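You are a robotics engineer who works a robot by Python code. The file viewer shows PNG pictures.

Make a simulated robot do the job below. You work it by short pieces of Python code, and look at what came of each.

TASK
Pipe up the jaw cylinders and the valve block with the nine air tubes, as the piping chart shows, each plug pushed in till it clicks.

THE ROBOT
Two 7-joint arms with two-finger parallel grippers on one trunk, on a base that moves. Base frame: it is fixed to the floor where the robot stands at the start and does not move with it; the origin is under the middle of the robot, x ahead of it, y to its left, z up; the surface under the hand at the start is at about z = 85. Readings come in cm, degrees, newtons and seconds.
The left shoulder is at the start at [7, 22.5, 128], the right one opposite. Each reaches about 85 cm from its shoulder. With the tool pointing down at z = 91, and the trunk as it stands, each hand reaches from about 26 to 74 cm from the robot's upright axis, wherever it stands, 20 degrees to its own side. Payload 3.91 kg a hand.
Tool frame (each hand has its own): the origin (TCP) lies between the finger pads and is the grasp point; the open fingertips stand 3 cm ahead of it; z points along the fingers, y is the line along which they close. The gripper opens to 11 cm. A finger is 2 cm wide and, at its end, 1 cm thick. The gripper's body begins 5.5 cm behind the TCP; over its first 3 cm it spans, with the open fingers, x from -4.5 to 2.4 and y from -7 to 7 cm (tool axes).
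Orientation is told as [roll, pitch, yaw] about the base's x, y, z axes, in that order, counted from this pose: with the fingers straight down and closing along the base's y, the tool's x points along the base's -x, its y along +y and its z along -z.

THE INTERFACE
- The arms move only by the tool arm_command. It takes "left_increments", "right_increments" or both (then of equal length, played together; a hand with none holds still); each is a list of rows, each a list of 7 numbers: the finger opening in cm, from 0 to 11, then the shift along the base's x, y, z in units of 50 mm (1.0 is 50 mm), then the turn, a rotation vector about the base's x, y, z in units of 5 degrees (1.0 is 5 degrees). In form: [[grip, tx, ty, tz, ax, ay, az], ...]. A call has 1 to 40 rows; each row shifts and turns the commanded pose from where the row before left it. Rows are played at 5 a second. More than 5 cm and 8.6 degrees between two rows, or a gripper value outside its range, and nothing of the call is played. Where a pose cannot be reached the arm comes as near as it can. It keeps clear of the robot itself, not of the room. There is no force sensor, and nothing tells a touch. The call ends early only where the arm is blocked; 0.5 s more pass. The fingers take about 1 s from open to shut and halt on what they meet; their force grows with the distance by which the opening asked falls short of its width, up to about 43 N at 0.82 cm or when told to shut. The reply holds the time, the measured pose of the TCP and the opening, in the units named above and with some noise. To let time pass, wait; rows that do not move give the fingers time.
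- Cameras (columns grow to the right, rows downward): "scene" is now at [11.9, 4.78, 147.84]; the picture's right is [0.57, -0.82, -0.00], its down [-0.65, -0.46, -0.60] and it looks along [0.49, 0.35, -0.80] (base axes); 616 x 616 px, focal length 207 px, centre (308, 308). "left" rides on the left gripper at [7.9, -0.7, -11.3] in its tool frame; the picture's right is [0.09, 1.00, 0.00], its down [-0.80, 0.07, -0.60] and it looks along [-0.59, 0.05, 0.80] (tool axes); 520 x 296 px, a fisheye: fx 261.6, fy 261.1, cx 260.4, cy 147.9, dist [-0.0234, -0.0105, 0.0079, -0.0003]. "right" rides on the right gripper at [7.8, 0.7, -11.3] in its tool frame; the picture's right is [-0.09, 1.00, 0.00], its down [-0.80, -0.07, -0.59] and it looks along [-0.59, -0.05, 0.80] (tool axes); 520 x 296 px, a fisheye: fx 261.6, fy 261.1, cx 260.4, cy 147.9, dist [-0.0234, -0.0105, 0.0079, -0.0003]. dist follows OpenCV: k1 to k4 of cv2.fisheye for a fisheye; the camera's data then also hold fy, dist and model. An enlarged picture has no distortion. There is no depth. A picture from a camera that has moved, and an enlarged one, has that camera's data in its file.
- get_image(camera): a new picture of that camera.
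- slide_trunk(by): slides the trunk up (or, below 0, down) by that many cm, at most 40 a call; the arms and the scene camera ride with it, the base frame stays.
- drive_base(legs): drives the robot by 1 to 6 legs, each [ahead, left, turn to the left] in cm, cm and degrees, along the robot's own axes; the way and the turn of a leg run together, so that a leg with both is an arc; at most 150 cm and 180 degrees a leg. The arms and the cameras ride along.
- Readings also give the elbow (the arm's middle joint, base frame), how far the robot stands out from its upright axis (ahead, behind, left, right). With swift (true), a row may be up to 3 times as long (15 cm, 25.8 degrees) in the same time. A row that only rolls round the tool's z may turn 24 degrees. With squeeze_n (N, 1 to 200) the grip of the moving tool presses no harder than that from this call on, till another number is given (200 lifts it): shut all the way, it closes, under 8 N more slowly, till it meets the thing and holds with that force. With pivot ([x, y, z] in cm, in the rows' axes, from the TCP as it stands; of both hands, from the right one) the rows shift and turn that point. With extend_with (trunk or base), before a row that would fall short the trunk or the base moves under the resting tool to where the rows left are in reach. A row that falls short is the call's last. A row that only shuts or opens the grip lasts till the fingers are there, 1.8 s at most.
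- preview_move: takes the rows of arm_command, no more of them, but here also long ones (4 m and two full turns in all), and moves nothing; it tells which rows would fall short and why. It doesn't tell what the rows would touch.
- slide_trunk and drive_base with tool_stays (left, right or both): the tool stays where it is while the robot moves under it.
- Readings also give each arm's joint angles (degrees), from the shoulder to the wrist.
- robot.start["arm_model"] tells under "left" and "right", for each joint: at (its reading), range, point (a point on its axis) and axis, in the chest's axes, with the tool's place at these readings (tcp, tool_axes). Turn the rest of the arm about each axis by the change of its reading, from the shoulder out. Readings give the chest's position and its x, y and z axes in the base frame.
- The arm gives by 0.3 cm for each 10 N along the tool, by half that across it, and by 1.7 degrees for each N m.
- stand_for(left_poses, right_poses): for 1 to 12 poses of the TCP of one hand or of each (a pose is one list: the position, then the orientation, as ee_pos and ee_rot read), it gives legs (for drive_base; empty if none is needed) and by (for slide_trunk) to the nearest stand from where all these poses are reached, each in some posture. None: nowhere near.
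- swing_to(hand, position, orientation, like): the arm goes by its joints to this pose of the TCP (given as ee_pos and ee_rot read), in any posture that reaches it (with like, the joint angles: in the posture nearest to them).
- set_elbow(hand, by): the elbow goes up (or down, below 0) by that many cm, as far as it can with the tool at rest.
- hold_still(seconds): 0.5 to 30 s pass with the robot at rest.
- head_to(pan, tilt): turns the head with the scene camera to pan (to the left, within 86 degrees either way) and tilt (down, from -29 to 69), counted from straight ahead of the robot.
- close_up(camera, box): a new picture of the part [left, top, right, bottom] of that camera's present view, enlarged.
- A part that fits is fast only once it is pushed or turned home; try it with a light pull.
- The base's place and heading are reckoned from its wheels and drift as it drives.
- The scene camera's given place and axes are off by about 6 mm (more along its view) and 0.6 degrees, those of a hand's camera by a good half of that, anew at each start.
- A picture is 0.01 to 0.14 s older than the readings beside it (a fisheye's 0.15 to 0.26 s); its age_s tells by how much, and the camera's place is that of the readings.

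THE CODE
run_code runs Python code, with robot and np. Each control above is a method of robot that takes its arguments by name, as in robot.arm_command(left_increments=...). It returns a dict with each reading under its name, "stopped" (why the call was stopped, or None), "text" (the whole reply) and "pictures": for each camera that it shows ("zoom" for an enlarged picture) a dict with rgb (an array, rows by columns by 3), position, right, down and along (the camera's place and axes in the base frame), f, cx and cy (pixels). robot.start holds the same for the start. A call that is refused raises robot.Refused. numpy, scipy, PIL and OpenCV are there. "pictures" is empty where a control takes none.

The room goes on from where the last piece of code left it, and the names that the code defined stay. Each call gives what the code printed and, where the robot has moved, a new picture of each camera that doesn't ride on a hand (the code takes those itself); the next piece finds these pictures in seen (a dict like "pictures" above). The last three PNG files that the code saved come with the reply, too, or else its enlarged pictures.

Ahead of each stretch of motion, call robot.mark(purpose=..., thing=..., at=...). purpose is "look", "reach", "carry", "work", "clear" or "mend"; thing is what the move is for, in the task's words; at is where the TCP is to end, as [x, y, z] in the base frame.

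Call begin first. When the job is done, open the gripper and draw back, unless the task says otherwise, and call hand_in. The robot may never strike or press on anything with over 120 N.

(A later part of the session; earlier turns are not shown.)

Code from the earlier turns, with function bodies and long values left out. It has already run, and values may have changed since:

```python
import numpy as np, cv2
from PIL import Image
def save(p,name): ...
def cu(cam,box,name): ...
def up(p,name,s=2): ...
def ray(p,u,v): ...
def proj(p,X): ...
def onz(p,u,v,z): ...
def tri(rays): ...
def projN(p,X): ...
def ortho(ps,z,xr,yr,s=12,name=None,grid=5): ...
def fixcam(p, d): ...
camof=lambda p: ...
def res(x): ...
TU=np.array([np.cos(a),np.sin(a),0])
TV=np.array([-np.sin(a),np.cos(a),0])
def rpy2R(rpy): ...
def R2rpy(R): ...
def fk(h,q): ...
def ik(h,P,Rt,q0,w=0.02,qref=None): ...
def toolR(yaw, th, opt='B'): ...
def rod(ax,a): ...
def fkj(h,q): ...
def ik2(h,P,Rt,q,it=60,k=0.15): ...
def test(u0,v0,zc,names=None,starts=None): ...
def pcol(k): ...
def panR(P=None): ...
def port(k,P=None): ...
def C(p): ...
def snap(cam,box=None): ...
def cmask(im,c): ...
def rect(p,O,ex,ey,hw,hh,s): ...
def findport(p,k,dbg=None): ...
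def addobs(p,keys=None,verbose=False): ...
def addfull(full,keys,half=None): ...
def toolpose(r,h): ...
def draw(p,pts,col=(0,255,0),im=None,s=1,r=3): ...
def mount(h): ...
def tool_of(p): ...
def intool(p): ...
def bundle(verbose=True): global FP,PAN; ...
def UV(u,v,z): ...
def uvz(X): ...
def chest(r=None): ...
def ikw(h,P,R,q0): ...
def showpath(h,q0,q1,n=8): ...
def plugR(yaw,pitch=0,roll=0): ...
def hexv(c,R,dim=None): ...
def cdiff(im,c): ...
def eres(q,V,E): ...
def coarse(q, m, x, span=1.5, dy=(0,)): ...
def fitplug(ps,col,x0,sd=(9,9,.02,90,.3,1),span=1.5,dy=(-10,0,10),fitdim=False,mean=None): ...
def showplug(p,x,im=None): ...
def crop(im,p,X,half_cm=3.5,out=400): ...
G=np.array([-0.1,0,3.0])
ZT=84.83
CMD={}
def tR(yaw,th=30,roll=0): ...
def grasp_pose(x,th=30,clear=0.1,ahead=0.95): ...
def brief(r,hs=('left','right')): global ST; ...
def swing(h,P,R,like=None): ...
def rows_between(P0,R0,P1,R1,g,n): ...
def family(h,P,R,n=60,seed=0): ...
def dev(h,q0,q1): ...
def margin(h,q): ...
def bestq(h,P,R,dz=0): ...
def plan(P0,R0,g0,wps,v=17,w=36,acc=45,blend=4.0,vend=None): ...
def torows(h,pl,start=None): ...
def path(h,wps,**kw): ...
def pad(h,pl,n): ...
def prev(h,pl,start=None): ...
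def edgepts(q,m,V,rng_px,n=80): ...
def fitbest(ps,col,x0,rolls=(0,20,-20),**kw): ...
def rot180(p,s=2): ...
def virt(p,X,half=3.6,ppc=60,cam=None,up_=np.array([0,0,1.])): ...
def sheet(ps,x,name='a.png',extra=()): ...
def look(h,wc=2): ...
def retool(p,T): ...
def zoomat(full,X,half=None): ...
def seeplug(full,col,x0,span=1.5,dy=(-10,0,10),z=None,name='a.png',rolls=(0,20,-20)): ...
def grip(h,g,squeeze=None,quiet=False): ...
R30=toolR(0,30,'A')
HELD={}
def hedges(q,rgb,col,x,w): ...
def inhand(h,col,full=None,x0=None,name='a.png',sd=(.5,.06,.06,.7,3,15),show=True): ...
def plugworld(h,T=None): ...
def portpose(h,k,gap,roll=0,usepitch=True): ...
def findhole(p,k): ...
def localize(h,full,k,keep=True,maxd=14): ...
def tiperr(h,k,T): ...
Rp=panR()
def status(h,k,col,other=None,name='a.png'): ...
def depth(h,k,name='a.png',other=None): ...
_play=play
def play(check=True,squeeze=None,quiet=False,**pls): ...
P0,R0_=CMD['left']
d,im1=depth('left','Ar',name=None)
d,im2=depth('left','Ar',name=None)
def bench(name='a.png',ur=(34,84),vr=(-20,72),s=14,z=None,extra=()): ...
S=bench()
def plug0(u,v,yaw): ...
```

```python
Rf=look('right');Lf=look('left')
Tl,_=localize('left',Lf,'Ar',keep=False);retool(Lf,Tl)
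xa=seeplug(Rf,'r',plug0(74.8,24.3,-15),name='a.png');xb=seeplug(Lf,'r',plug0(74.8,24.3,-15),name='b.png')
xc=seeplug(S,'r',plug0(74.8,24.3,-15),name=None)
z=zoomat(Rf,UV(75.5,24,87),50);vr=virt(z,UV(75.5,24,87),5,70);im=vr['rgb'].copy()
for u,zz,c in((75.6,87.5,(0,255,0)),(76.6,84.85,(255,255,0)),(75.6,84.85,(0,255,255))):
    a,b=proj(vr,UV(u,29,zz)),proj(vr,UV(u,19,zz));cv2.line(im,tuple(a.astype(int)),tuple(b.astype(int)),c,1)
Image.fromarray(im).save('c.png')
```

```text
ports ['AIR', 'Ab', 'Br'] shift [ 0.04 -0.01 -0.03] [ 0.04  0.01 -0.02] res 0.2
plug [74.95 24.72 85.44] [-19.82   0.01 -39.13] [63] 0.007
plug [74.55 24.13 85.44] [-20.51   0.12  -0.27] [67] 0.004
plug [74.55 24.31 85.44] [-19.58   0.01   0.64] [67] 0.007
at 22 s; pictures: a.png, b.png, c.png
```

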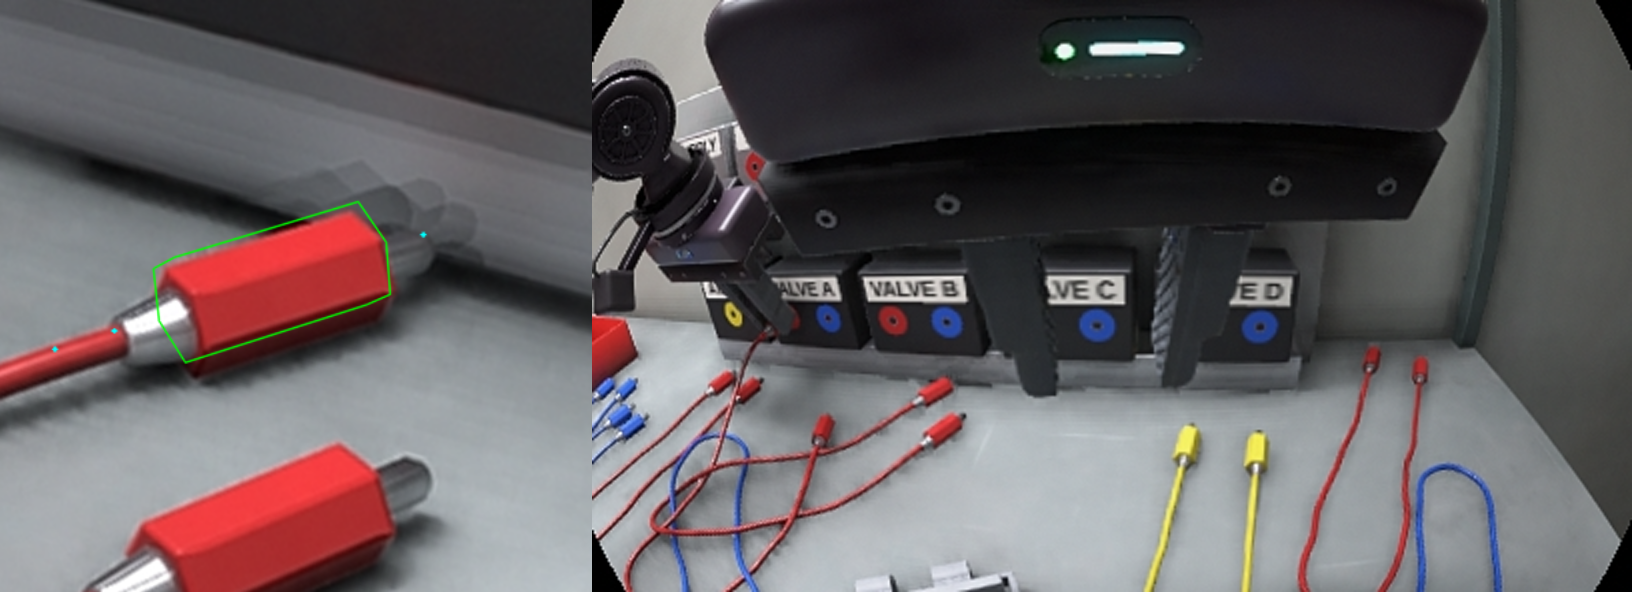

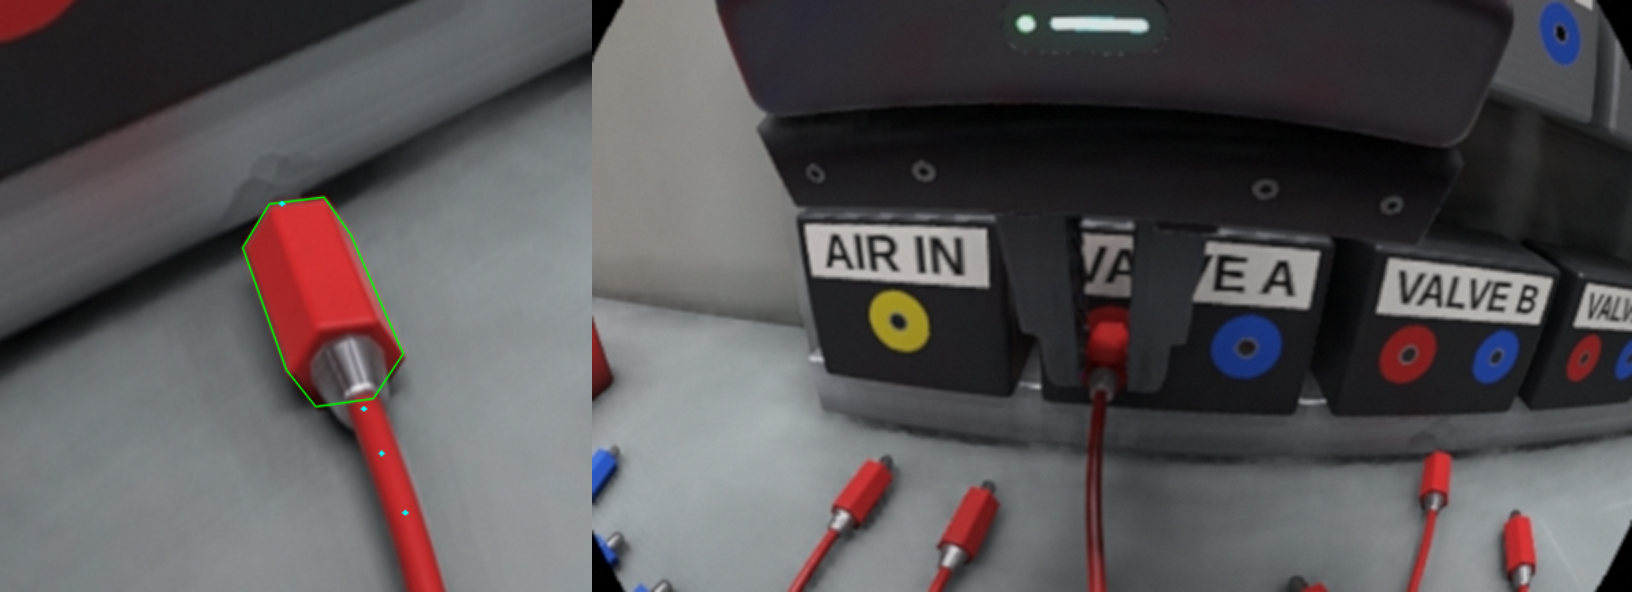

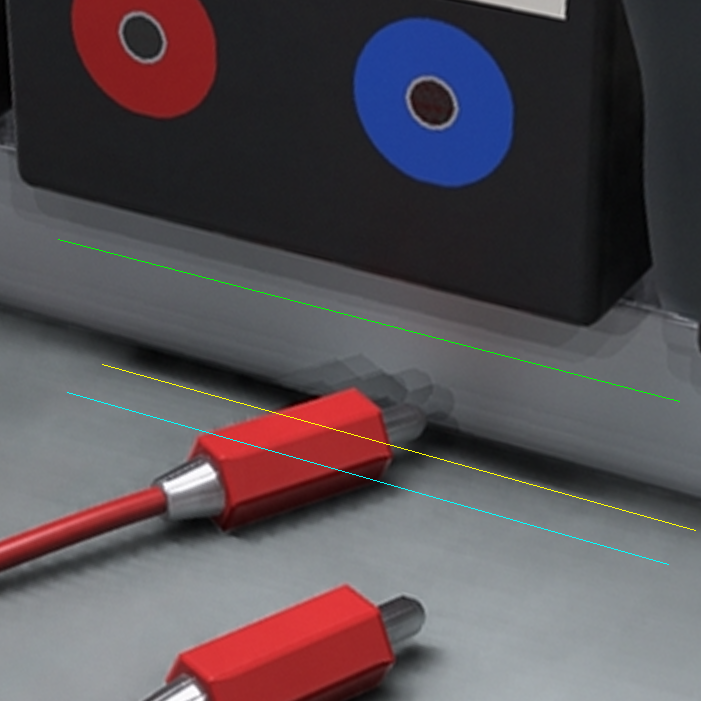

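```python
def cdiff(im,c):
    f=cv2.GaussianBlur(im.astype(np.float32),(0,0),.7);r,g,b=f[...,0],f[...,1],f[...,2]
    d={'r':r-(g+b)/2,'b':b-(r+g)/2,'y':(r+g)/2-b}[c]
    return cv2.GaussianBlur(np.clip(d/(0.8*f.max(-1)+25),-.05,{'r':.55,'b':.45,'y':.55}[c]),(0,0),.6)
xa=seeplug(Rf,'r',plug0(74.55,24.2,-20),name='b.png')
x=plug0(74.55,24.2,-10);Pg,R=grasp_pose(x,ahead=1.05);pre=Pg-6*R[:,2]
P0,R0_=CMD['left'];robot.mark(purpose='clear',thing='red plug in valve A',at=(P0-4.5*R0_[:,2]).tolist())
grip('left',2.6,quiet=True)
robot.mark(purpose='reach',thing='second red air tube',at=Pg.tolist())
r=play(left=path('left',[(P0-5*R0_[:,2],R0_,2.6),(pre-2.5*R[:,2],R,2.6),(pre,R,2.6)],v=14))
Lf=look('left');Tl,_=localize('left',Lf,'Bb',keep=True);x=seeplug(Lf,'r',plug0(74.55,24.2,-20))
```

```text
plug [74.76 24.56 85.44] [-19.64   0.03  -4.18] [67] 0.016
t 25.6 stopped None chest z 128.0
  left [70.2  25.77 93.3 ] [0.2, -30.0, -10.2] open 2.66 err [ 0.05 -0.03  0.08] [ 0.2 -0.  -0.1] q [ 26  -1 -20  83 -30 -75  32] elb [ 30.  45. 102.]
ports ['Ab', 'Bb', 'Cr', 'Cb'] shift [ 0.08 -0.04 -0.  ] [0.09 0.01 0.02] res 0.3
plug [74.48 24.23 85.44] [-19.83   0.12   2.36] [65] 0.007
at 26 s; pictures: scene, b.png, a.png
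```

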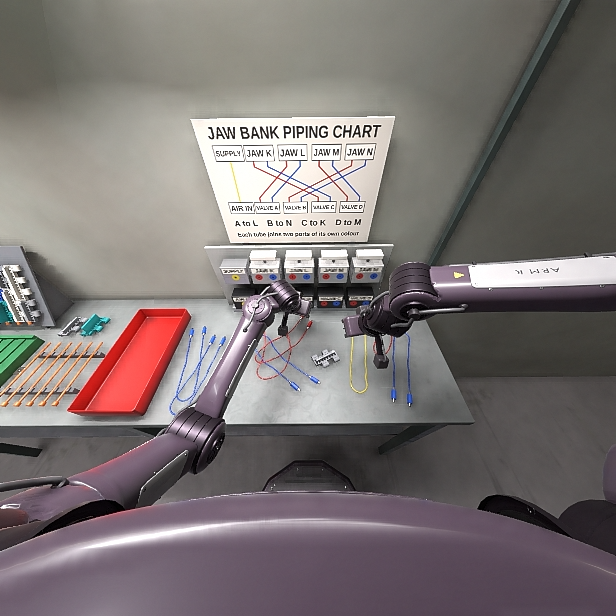

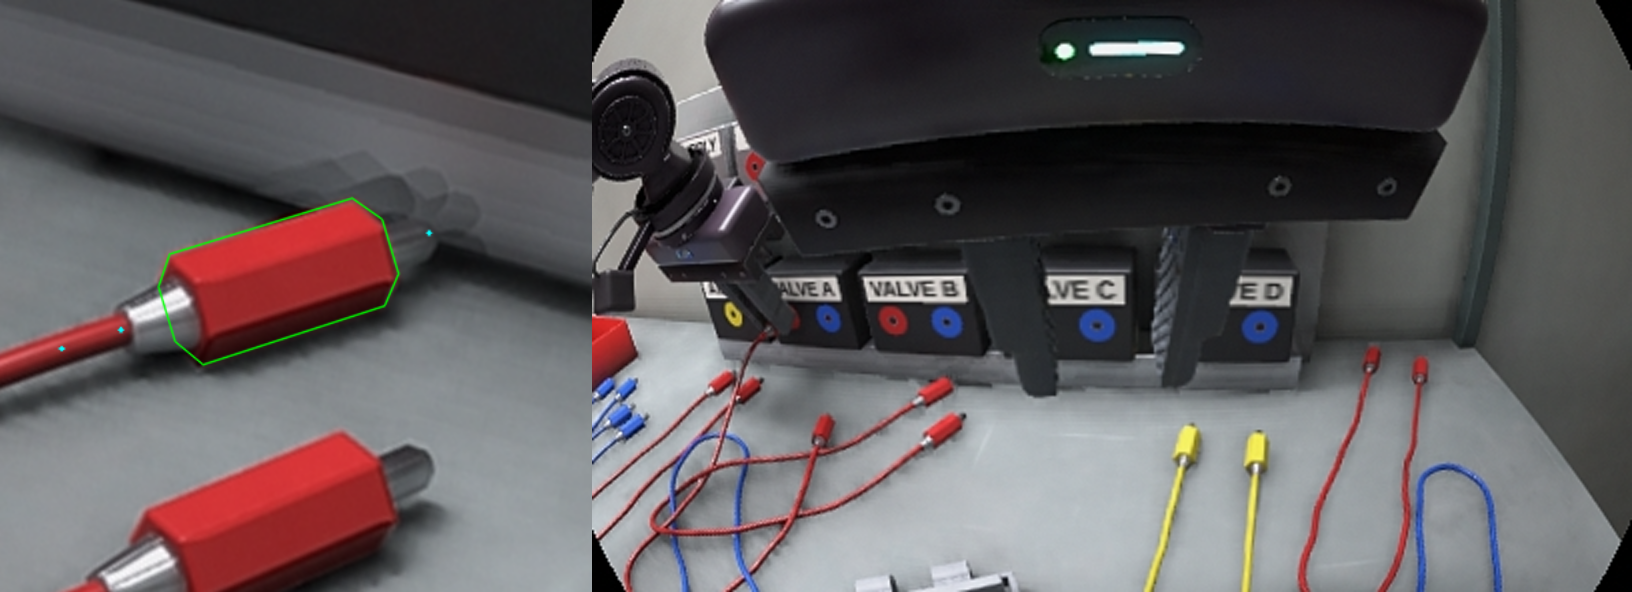

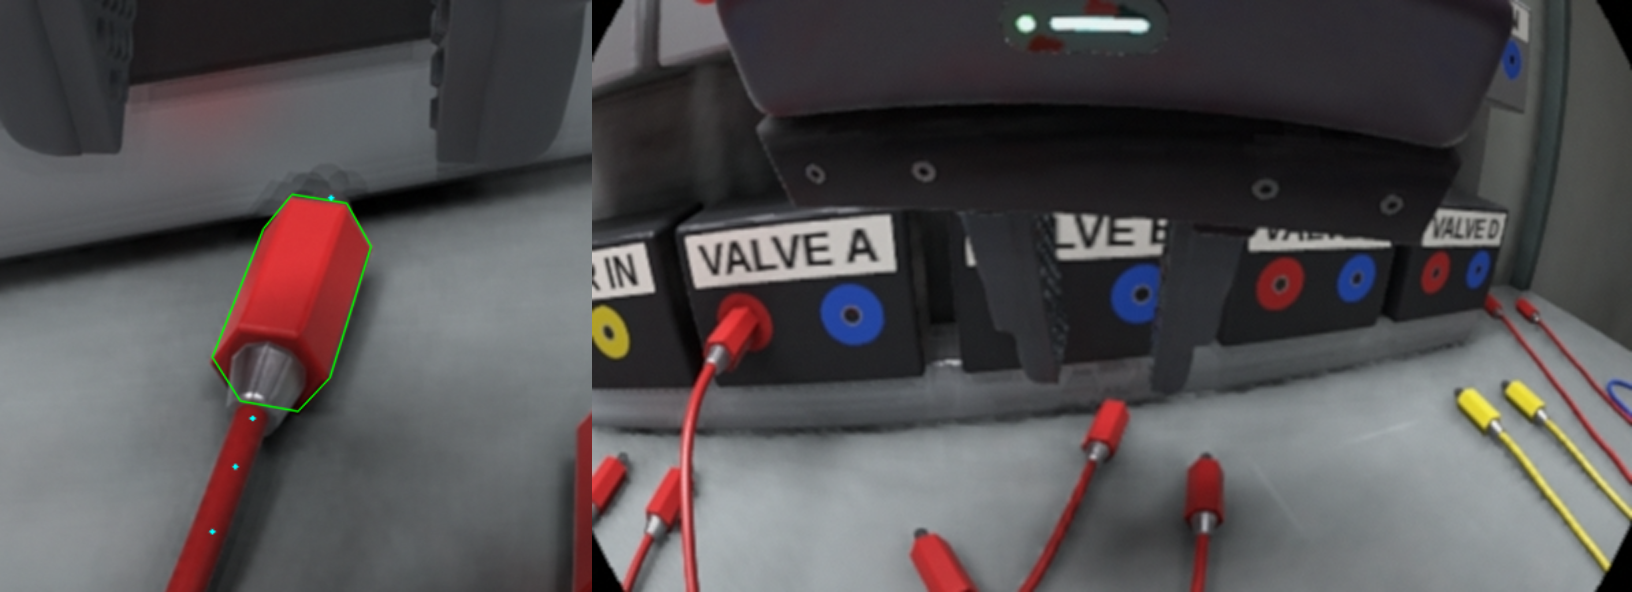

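```python
def pick(h,x,col,yaw=None,ahead=0.95,op=2.6,thing='air tube plug',th=30):
    xx=np.array(x[:6]);xx[3]=x[3] if yaw is None else yaw
    Pg,R=grasp_pose(xx,ahead=ahead,th=th);robot.mark(purpose='reach',thing=thing,at=Pg.tolist())
    play(quiet=True,**{h:path(h,[(Pg-2.5*R[:,2],R,op),(Pg,R,op)],v=9,vend=(3,.6))})
    r=grip(h,0);A=R@R30.T
    x0=np.r_[A.T@(x[:3]-Pg),0,th-30 if False else -(30-th)*-1*0,x[5] if abs(x[5])<20 else 0];x0[1]=0
    if th!=30:x0[4]=-(th-30)
    return inhand(h,col,x0=x0,name='c.png')
def present(h,k,col,via=(),gap=3.0,roll=0,v=14,thing=None,other=None):
    P,R=portpose(h,k,gap,roll,usepitch=abs(HELD[h][4])>2.5);robot.mark(purpose='carry',thing=thing or 'air tube plug to '+k,at=P.tolist())
    play(**{h:path(h,list(via)+[(P-2.5*panR()[:,0],R,0),(P,R,0)],v=v)},**(other or {}))
    return check(h,k,col)
TL={}
def check(h,k,col):
    f=look(h);x=HELD[h].copy();xn=inhand(h,col,f,x0=x,name='a.png');HELD[h]=x
    T,got=localize(h,f,k);TL[h]=T;d,a=tiperr(h,k,T);print('tip-port',d,'angles',a);return xn
HOME=1.04
def insert(h,k,over=0.7):
    d,ang=tiperr(h,k,TL[h]);Rp=panR();P0,R0_=CMD[h];ax=Rp[:,0];Pf=P0-Rp@d
    robot.mark(purpose='work',thing='push plug into '+k,at=(Pf+HOME*ax).tolist())
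    play(quiet=True,**{h:path(h,[(Pf-.6*ax,R0_,0),(Pf+(HOME+over)*ax,R0_,0)],v=3.0,blend=.3)})
    d1,im1=depth(h,k,name=None)
    if d1[0]<HOME-.09:Image.fromarray(im1).save('a.png');print('NOT HOME');return False
    return pull(h,k,Pf+(d1[0]-.3)*ax,d1,im1)
def pull(h,k,P,d1,im1):
    robot.mark(purpose='work',thing='light pull on plug in '+k,at=P.tolist())
    play(quiet=True,**{h:path(h,[(P,CMD[h][1],0)],v=3.0)})
    d2,im2=depth(h,k,name=None);Image.fromarray(np.hstack([im1,im2])).save('a.png');ok=d2[0]>d1[0]-.06;print('HOLDS' if ok else 'CAME OUT');return ok
xh=pick('left',x,'r',yaw=-10,ahead=1.05,thing='second red air tube')
P0,R0_=CMD['left']
xn=present('left','Br','r',via=[(P0-4*R0_[:,2]-1.5*TU,R0_,0)])
```

```text
t 27.9 stopped None chest z 127.97
  left [72.84 24.85 88.11] [0.1, -30.0, -10.1] open 1.24 err [-0.06  0.04  0.08] [ 0.1 -0.  -0. ] q [ 30   1 -26  70 -24 -65  31] elb [ 32.  46. 103.]
in hand [ 0.3  -0.01 -0.06] [-1.7  2.5  1.5] 47 of 48
t 29.8 stopped None chest z 128.08
  left [69.3  27.43 93.58] [0.2, -30.0, 9.4] open 1.24 err [-0.16  0.03  0.01] [ 0.2  0.1 -0. ] q [ 26   5 -31  87 -14 -81  45] elb [ 31.  47. 102.]
in hand [ 0.39 -0.01 -0.08] [-1.9  3.6  0.9] 27 of 27
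ports ['Ar', 'Ab', 'Br', 'Bb', 'Cr'] shift [-0.02 -0.02  0.01] [0.02 0.   0.06] res 0.4
tip-port [-2.1  -0.07  0.04] angles [-1.72  2.41]
at 30 s; pictures: scene, c.png, a.png
```

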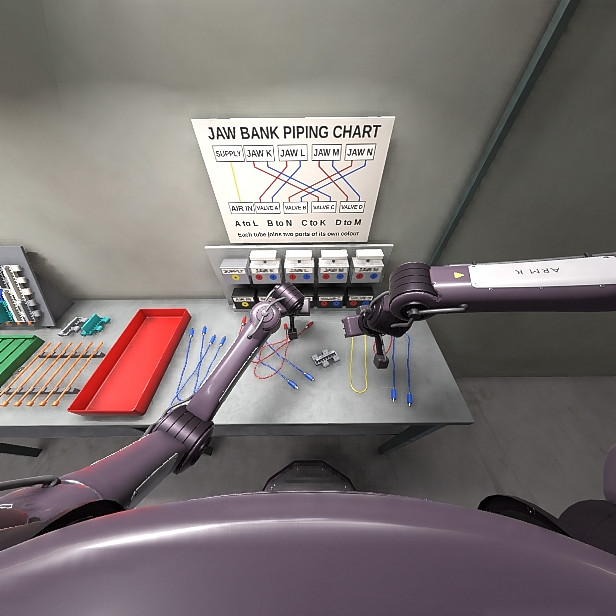

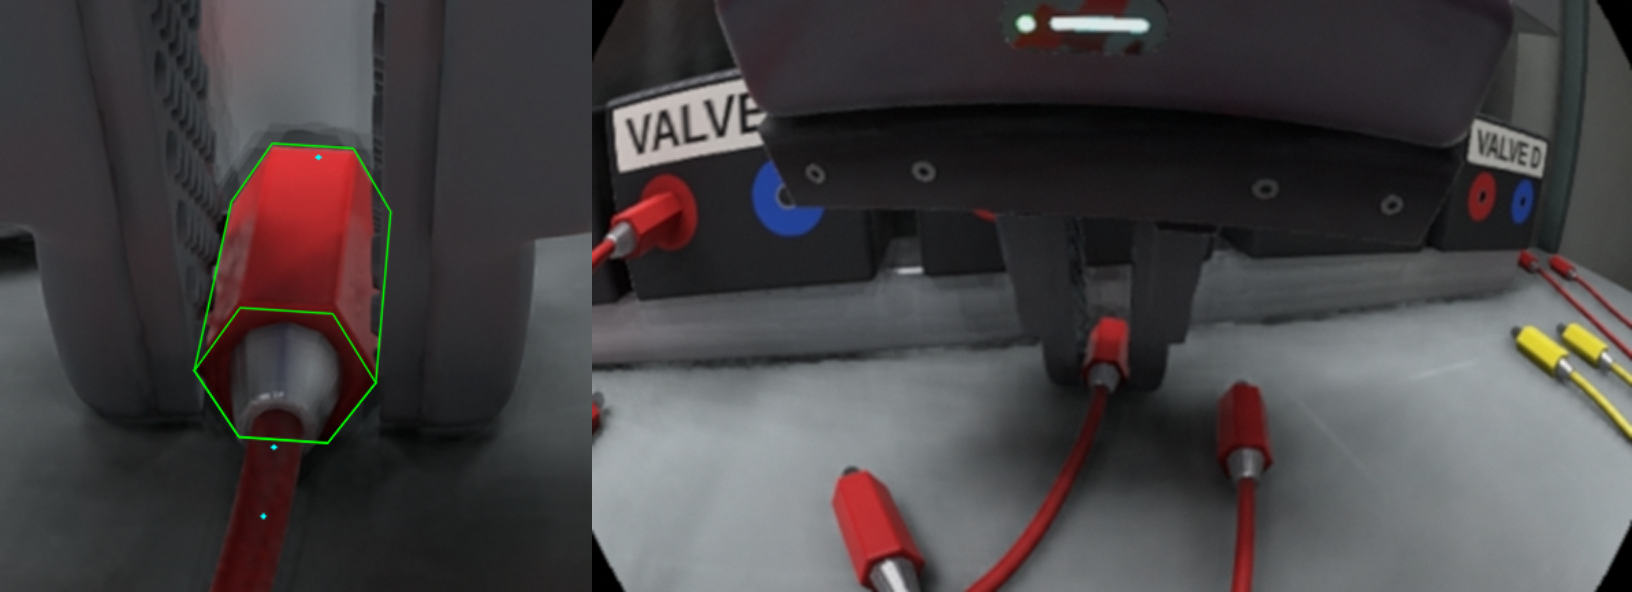

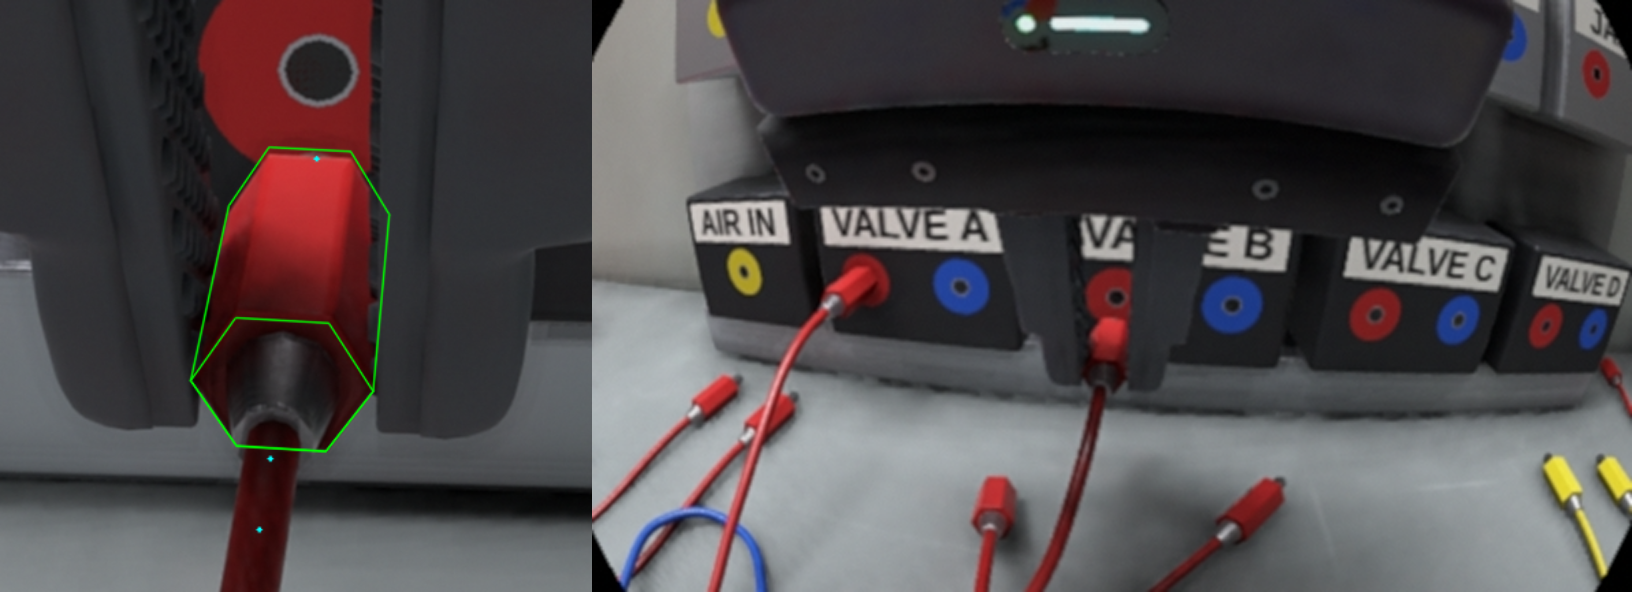

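```python
def hedges(q,rgb,col,x,w):
    V=hexv(x[:3],plugR(*x[3:6]));uv=projN(q,V);sc=q['f']/np.linalg.norm(x[:3]-q['position']);f=cv2.GaussianBlur(rgb.astype(np.float32),(0,0),1.2)
    keep=[];cens=[projN(q,V[:6].mean(0)),projN(q,V[6:].mean(0))]
    for o,cen in zip((0,6),cens):
        for i in range(6):
            a=o+i;b=o+(i+1)%6;nz=(V[a]+V[b])/2-V[o:o+6].mean(0);nz/=np.linalg.norm(nz)
            if nz[2]<(-.75 if o==0 else .25):continue
            e=uv[b]-uv[a];nr=np.array([e[1],-e[0]])/np.linalg.norm(e);nr*=np.sign(nr@(cen-uv[a]));top=nz[2]>.75
            rp=max(3.5,(min(w,.13) if o==0 else w)*sc)
            for t in np.linspace(.15,.85,12 if top else 8):
                if abs((V[a]+t*(V[b]-V[a]))[1])>.55:continue
                s_=np.arange(-rp,rp+.1,.25);P=uv[a]+t*e+s_[:,None]*nr
                pr=cv2.remap(f,P[None,:,0].astype(np.float32),P[None,:,1].astype(np.float32),cv2.INTER_LINEAR)[0]
                ch={'r':pr[:,0]-(pr[:,1]+pr[:,2])/2,'b':pr[:,2]-(pr[:,0]+pr[:,1])/2,'y':(pr[:,0]+pr[:,1])/2-pr[:,2]}[col]
                g=ch[8:]-ch[:-8]
                if o==0 and nz[2]>0:g=-g
                j=g.argmax()
                if g[j]>2.5 and 0<j<len(g)-1:
                    lo,hi_=max(0,j-8),min(len(g),j+9);ww=np.clip(g[lo:hi_]-.6*g[j],0,None);jj=(ww*np.arange(lo,hi_)).sum()/ww.sum()+4
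                    keep.append((a,b,uv[a]+t*e+(s_[0]+jj*.25)*nr))
    return keep
def ringgap(rgb,q,x,col):
    """px (90 per cm) from the ring's top to the hex's front top edge"""
    V=hexv(x[:3],plugR(*x[3:6]));top=V[6:][np.argsort(-V[6:,2])[:2]].mean(0);u,v=proj(q,top);f=cv2.GaussianBlur(rgb.astype(np.float32),(0,0),1.2)
    pr=f[int(v)-85:int(v)+22,int(u)-8:int(u)+9].mean(1);ch={'r':pr[:,0]-(pr[:,1]+pr[:,2])/2,'b':pr[:,2]-(pr[:,0]+pr[:,1])/2,'y':(pr[:,0]+pr[:,1])/2-pr[:,2]}[col]
    def pk(g,a,b):
        j=a+g[a:b].argmax();lo=max(j-3,0);w=np.clip(g[lo:j+4]-.5*g[j],0,None);return (w*np.arange(lo,lo+len(w))).sum()/w.sum()
    r0=pk(np.gradient(ch),2,66);r1=pk(np.abs(np.gradient(pr,axis=0)).sum(1),70,104);return round(r1-r0,1),round(r1+int(v)-85-v,1)
GAP={}
def depth(h,k,name='a.png',other=None):
    f=look(h,wc=0.3);T,got=localize(h,f,k,keep=False);d,a=tiperr(h,k,T)
    t,R=f['tool'];z=zoomat(f,t+R@R30.T@HELD[h][:3],50);z=retool(dict(z),(np.zeros(3),R30));q=virt(z,HELD[h][:3],2.4,90);im=showplug(q,HELD[h])
    GAP[h]=ringgap(q['rgb'],q,HELD[h],pcol(k));GIVE[h]=panR().T@(CMD[h][0]-T[0])
    print('tip-port',d,'angles',a,'give',GIVE[h],'ring gap px, slip px',GAP[h])
    if name:Image.fromarray(np.hstack([cv2.resize(im,(592,592)),rot180(f)])).save(name)
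    return d,im
GIVE={}
x0=HELD['left'].copy();x0[:3]=R30@G+[.15,0,0];x0[3:]=0
xn=inhand('left','r',x0=x0,name='c.png');print(tiperr('left','Br',TL['left']))
def insert(h,k,over=0.7):
    d,ang=tiperr(h,k,TL[h]);Rp=panR();P0,R0_=CMD[h];ax=Rp[:,0];Pf=P0-Rp@d
    robot.mark(purpose='work',thing='push plug into '+k,at=(Pf+HOME*ax).tolist())
    play(quiet=True,**{h:path(h,[(Pf-.6*ax,R0_,0),(Pf+(HOME+over)*ax,R0_,0)],v=3.0,blend=.3)})
    d1,im1=depth(h,k,name=None)
    if d1[0]<HOME-.2 or GAP[h][0]>47 or d1[0]>HOME+over-.5:Image.fromarray(im1).save('a.png');print('NOT SURE IT IS HOME');LAST[h]=(Pf,d1,im1);return False
    return pull(h,k,Pf+(d1[0]-.3)*ax,d1,im1)
LAST={}
ok=insert('left','Br')
```

```text
in hand [ 0.37  0.   -0.12] [-1.9  2.   1. ] 48 of 53
(array([-2.02, -0.06, -0.03]), array([-1.87,  1.95]))
ports ['Ar', 'Ab', 'Bb', 'Cr'] shift [-0.15  0.04  0.16] [0.04 0.   0.01] res 0.4
tip-port [ 1.19 -0.01 -0.06] angles [-2.    1.11] give [0.61 0.02 0.05] ring gap px, slip px (np.float64(47.7), np.float64(0.5))
NOT SURE IT IS HOME
at 32 s; pictures: scene, c.png, a.png
```

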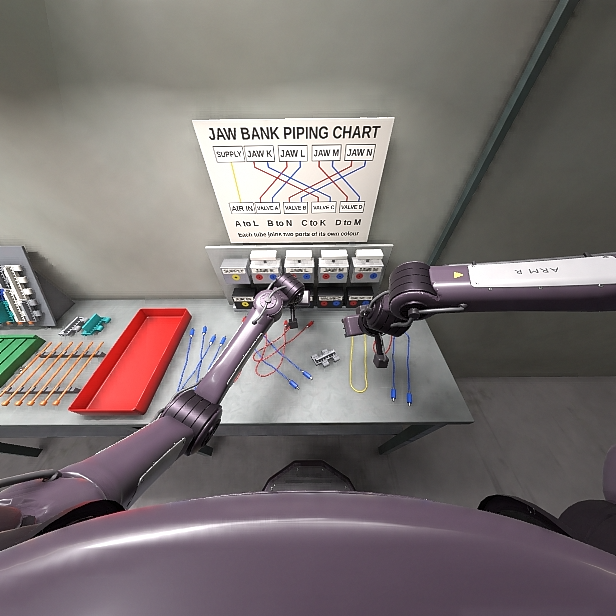

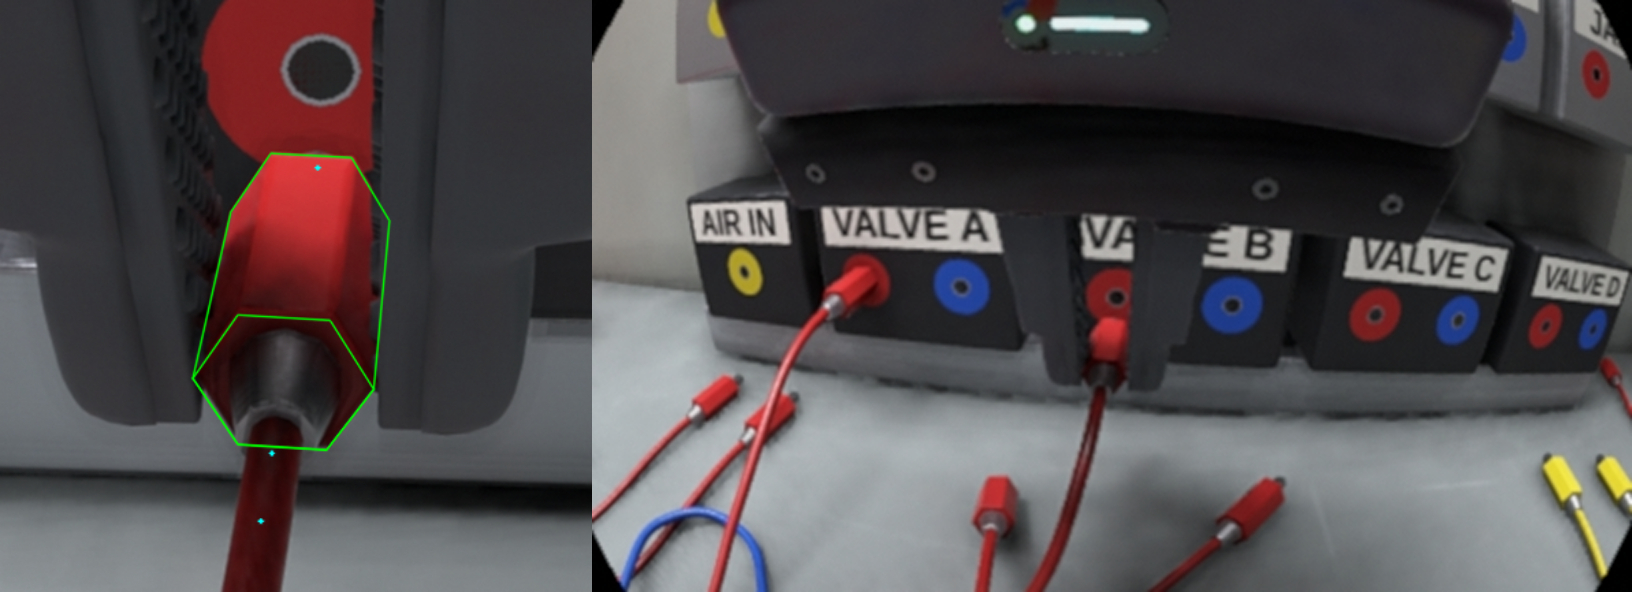

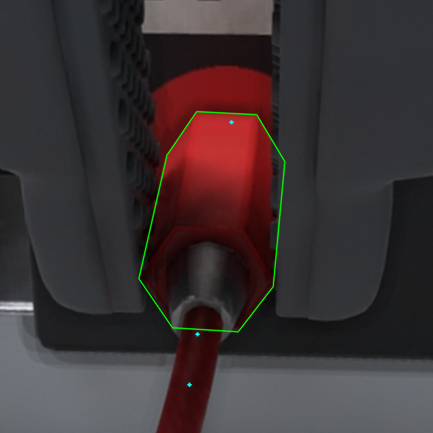

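```python
Pf,d1,im1=LAST['left'];ax=panR()[:,0];P0,R0_=CMD['left']
play(quiet=True,left=path('left',[(P0+.3*ax,R0_,0)],v=2))
d1b,im1=depth('left','Br',name=None)
if d1b[0]-d1[0]<.05: ok=pull('left','Br',Pf+(d1b[0]-.3)*ax,d1b,im1)
S=bench('b.png')
```

```text
ports ['Ar', 'Ab', 'Bb', 'Cr'] shift [-0.12  0.05  0.06] [ 0.04  0.01 -0.01] res 0.3
tip-port [ 1.23 -0.04 -0.07] angles [-1.95  0.9 ] give [0.85 0.05 0.04] ring gap px, slip px (np.float64(46.9), np.float64(1.6))
ports ['Ar', 'Ab', 'Bb', 'Cr'] shift [0.02 0.01 0.11] [ 0.08 -0.    0.  ] res 0.2
tip-port [ 1.23 -0.04 -0.06] angles [-1.97  1.57] give [-0.23  0.04  0.08] ring gap px, slip px (np.float64(47.3), np.float64(1.4))
HOLDS
at 33 s; pictures: scene, a.png, b.png
```

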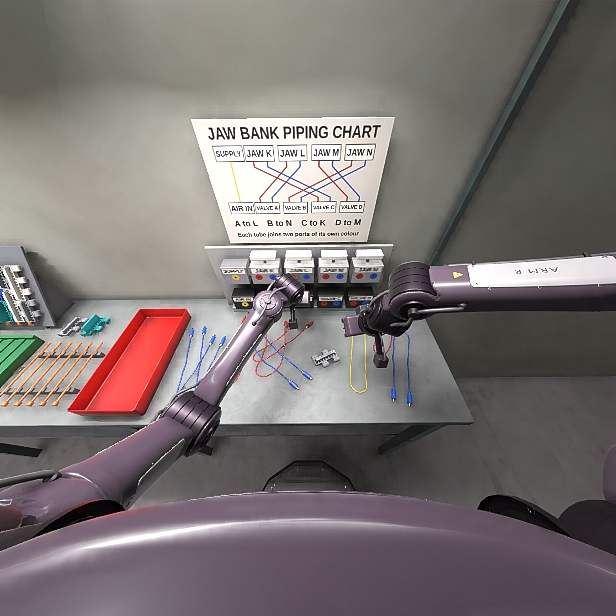

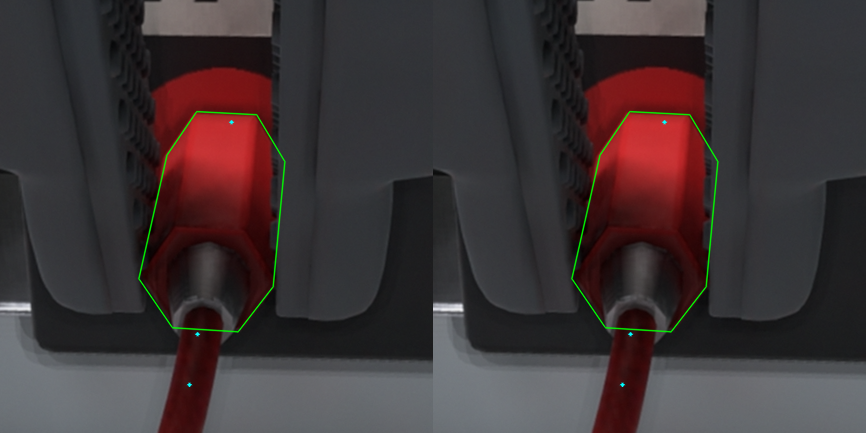

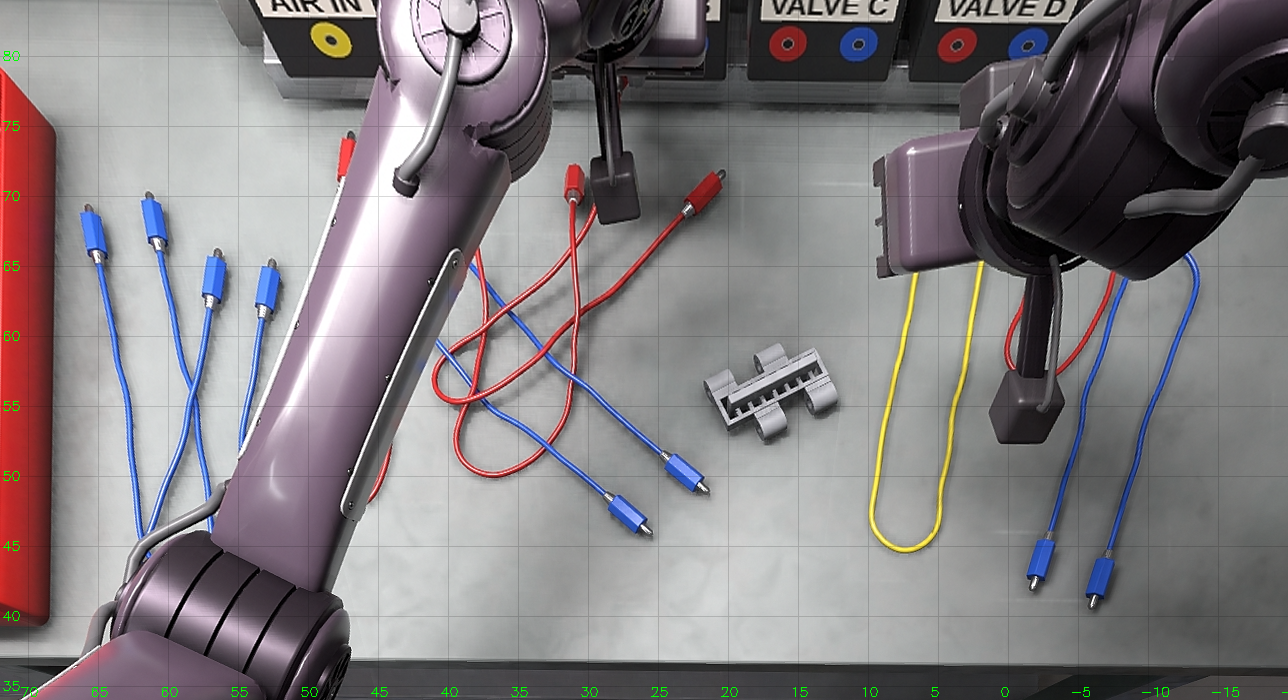

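```python
def insert(h,k,over=0.85):
    d,ang=tiperr(h,k,TL[h]);Rp=panR();P0,R0_=CMD[h];ax=Rp[:,0];Pf=P0-Rp@d
    robot.mark(purpose='work',thing='push plug into '+k,at=(Pf+HOME*ax).tolist())
    play(quiet=True,**{h:path(h,[(Pf-.6*ax,R0_,0),(Pf+(HOME+over)*ax,R0_,0)],v=3.0,blend=.3)})
    d1,im1=depth(h,k,name=None);LAST[h]=(Pf,d1,im1)
    if d1[0]<HOME-.17 or d1[0]>HOME+over-.58:Image.fromarray(im1).save('a.png');print('NOT SURE IT IS HOME');return False
    return pull(h,k,Pf+(d1[0]-.3)*ax,d1,im1)
def release(h,k,op=2.6):
    P0,R0_=CMD[h];robot.mark(purpose='clear',thing='plug in '+k,at=(P0-5*R0_[:,2]).tolist());grip(h,op,quiet=True);return (P0-5*R0_[:,2],R0_,op)
def goto_pre(h,x,col,via,back=6.5,op=2.6,yaw=None,thing='air tube plug',v=17,see=True,other=None,span=1.5,**kw):
    xx=np.array(x[:6]);xx[3]=x[3] if yaw is None else yaw
    Pg,R=grasp_pose(xx);robot.mark(purpose='reach',thing=thing,at=Pg.tolist())
    play(**{h:path(h,list(via)+[(Pg-(back+3)*R[:,2],R,op),(Pg-back*R[:,2],R,op)],v=v,**kw)},**(other or {}))
    return seeplug(look(h),col,x,span=span) if see else x
x=seeplug(S,'b',plug0(63.4,52.7,0),name=None)
w=release('left','Br')
x=goto_pre('left',x,'b',[w,(UV(62,42,98.5),tR(4),2.6)],thing='blue air tube')
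```

```text
plug [63.2  52.81 85.44] [-0.63 -0.   -5.31] [69] 0.005
t 39.7 stopped None chest z 127.9
  left [58.5  53.6  93.62] [-0.3, -30.0, -0.5] open 2.63 err [ 0.05 -0.1  -0.04] [-0.3  0.  -0. ] q [ 55  76 -73 114 -47 -24 104] elb [ 24.  74. 123.]
plug [63.29 52.64 85.44] [-0.49  1.13  0.3 ] [66] 0.011
at 40 s; pictures: scene, a.png
```

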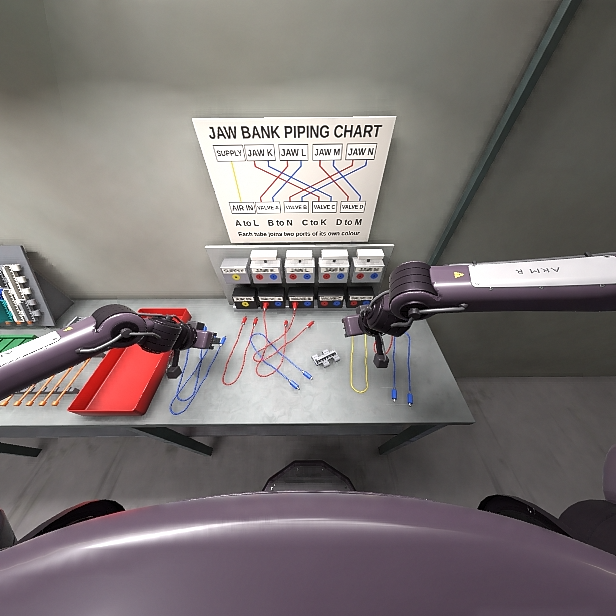

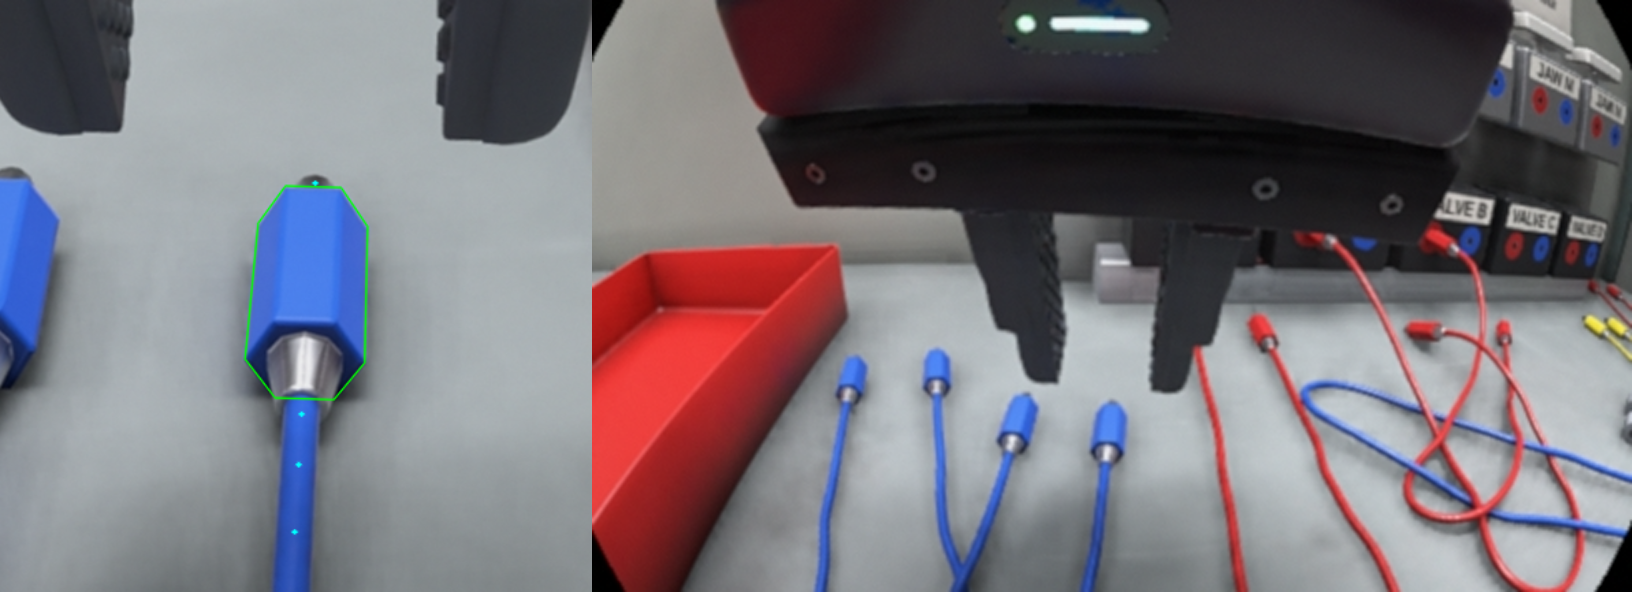

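```python
xh=pick('left',x,'b',thing='blue air tube')
P0,R0_=CMD['left']
xn=present('left','Ab','b',via=[(UV(60,51,100),R0_,0),(UV(63,38,103),tR(9.5),0)],v=16)
S=bench('b.png')
```

```text
t 41.9 stopped None chest z 127.9
  left [61.75 52.76 88.35] [-0.4, -29.9, -0.5] open 1.23 err [ 0.02 -0.16  0.32] [-0.3  0.1 -0.2] q [ 52  67 -75 102 -41 -25  98] elb [ 27.  73. 120.]
in hand [-0.08 -0.   -0.32] [-0.6  2.   1.8] 48 of 51
t 45.8 stopped None chest z 127.84
  left [69.88 33.93 93.89] [0.1, -30.2, 9.5] open 1.23 err [-0.    0.13  0.06] [ 0.1 -0.1  0. ] q [ 77  30 -91  85 -61 -34 136] elb [ 42.  59. 122.]
in hand [-0.02  0.01 -0.36] [-1.   2.3  0.1] 49 of 53
ports ['AIR', 'Ab', 'Br', 'Bb'] shift [ 0.05 -0.02  0.06] [ 0.04 -0.02  0.03] res 0.3
tip-port [-1.94  0.06  0.14] angles [-0.5   2.14]
at 46 s; pictures: scene, c.png, a.png, b.png
```

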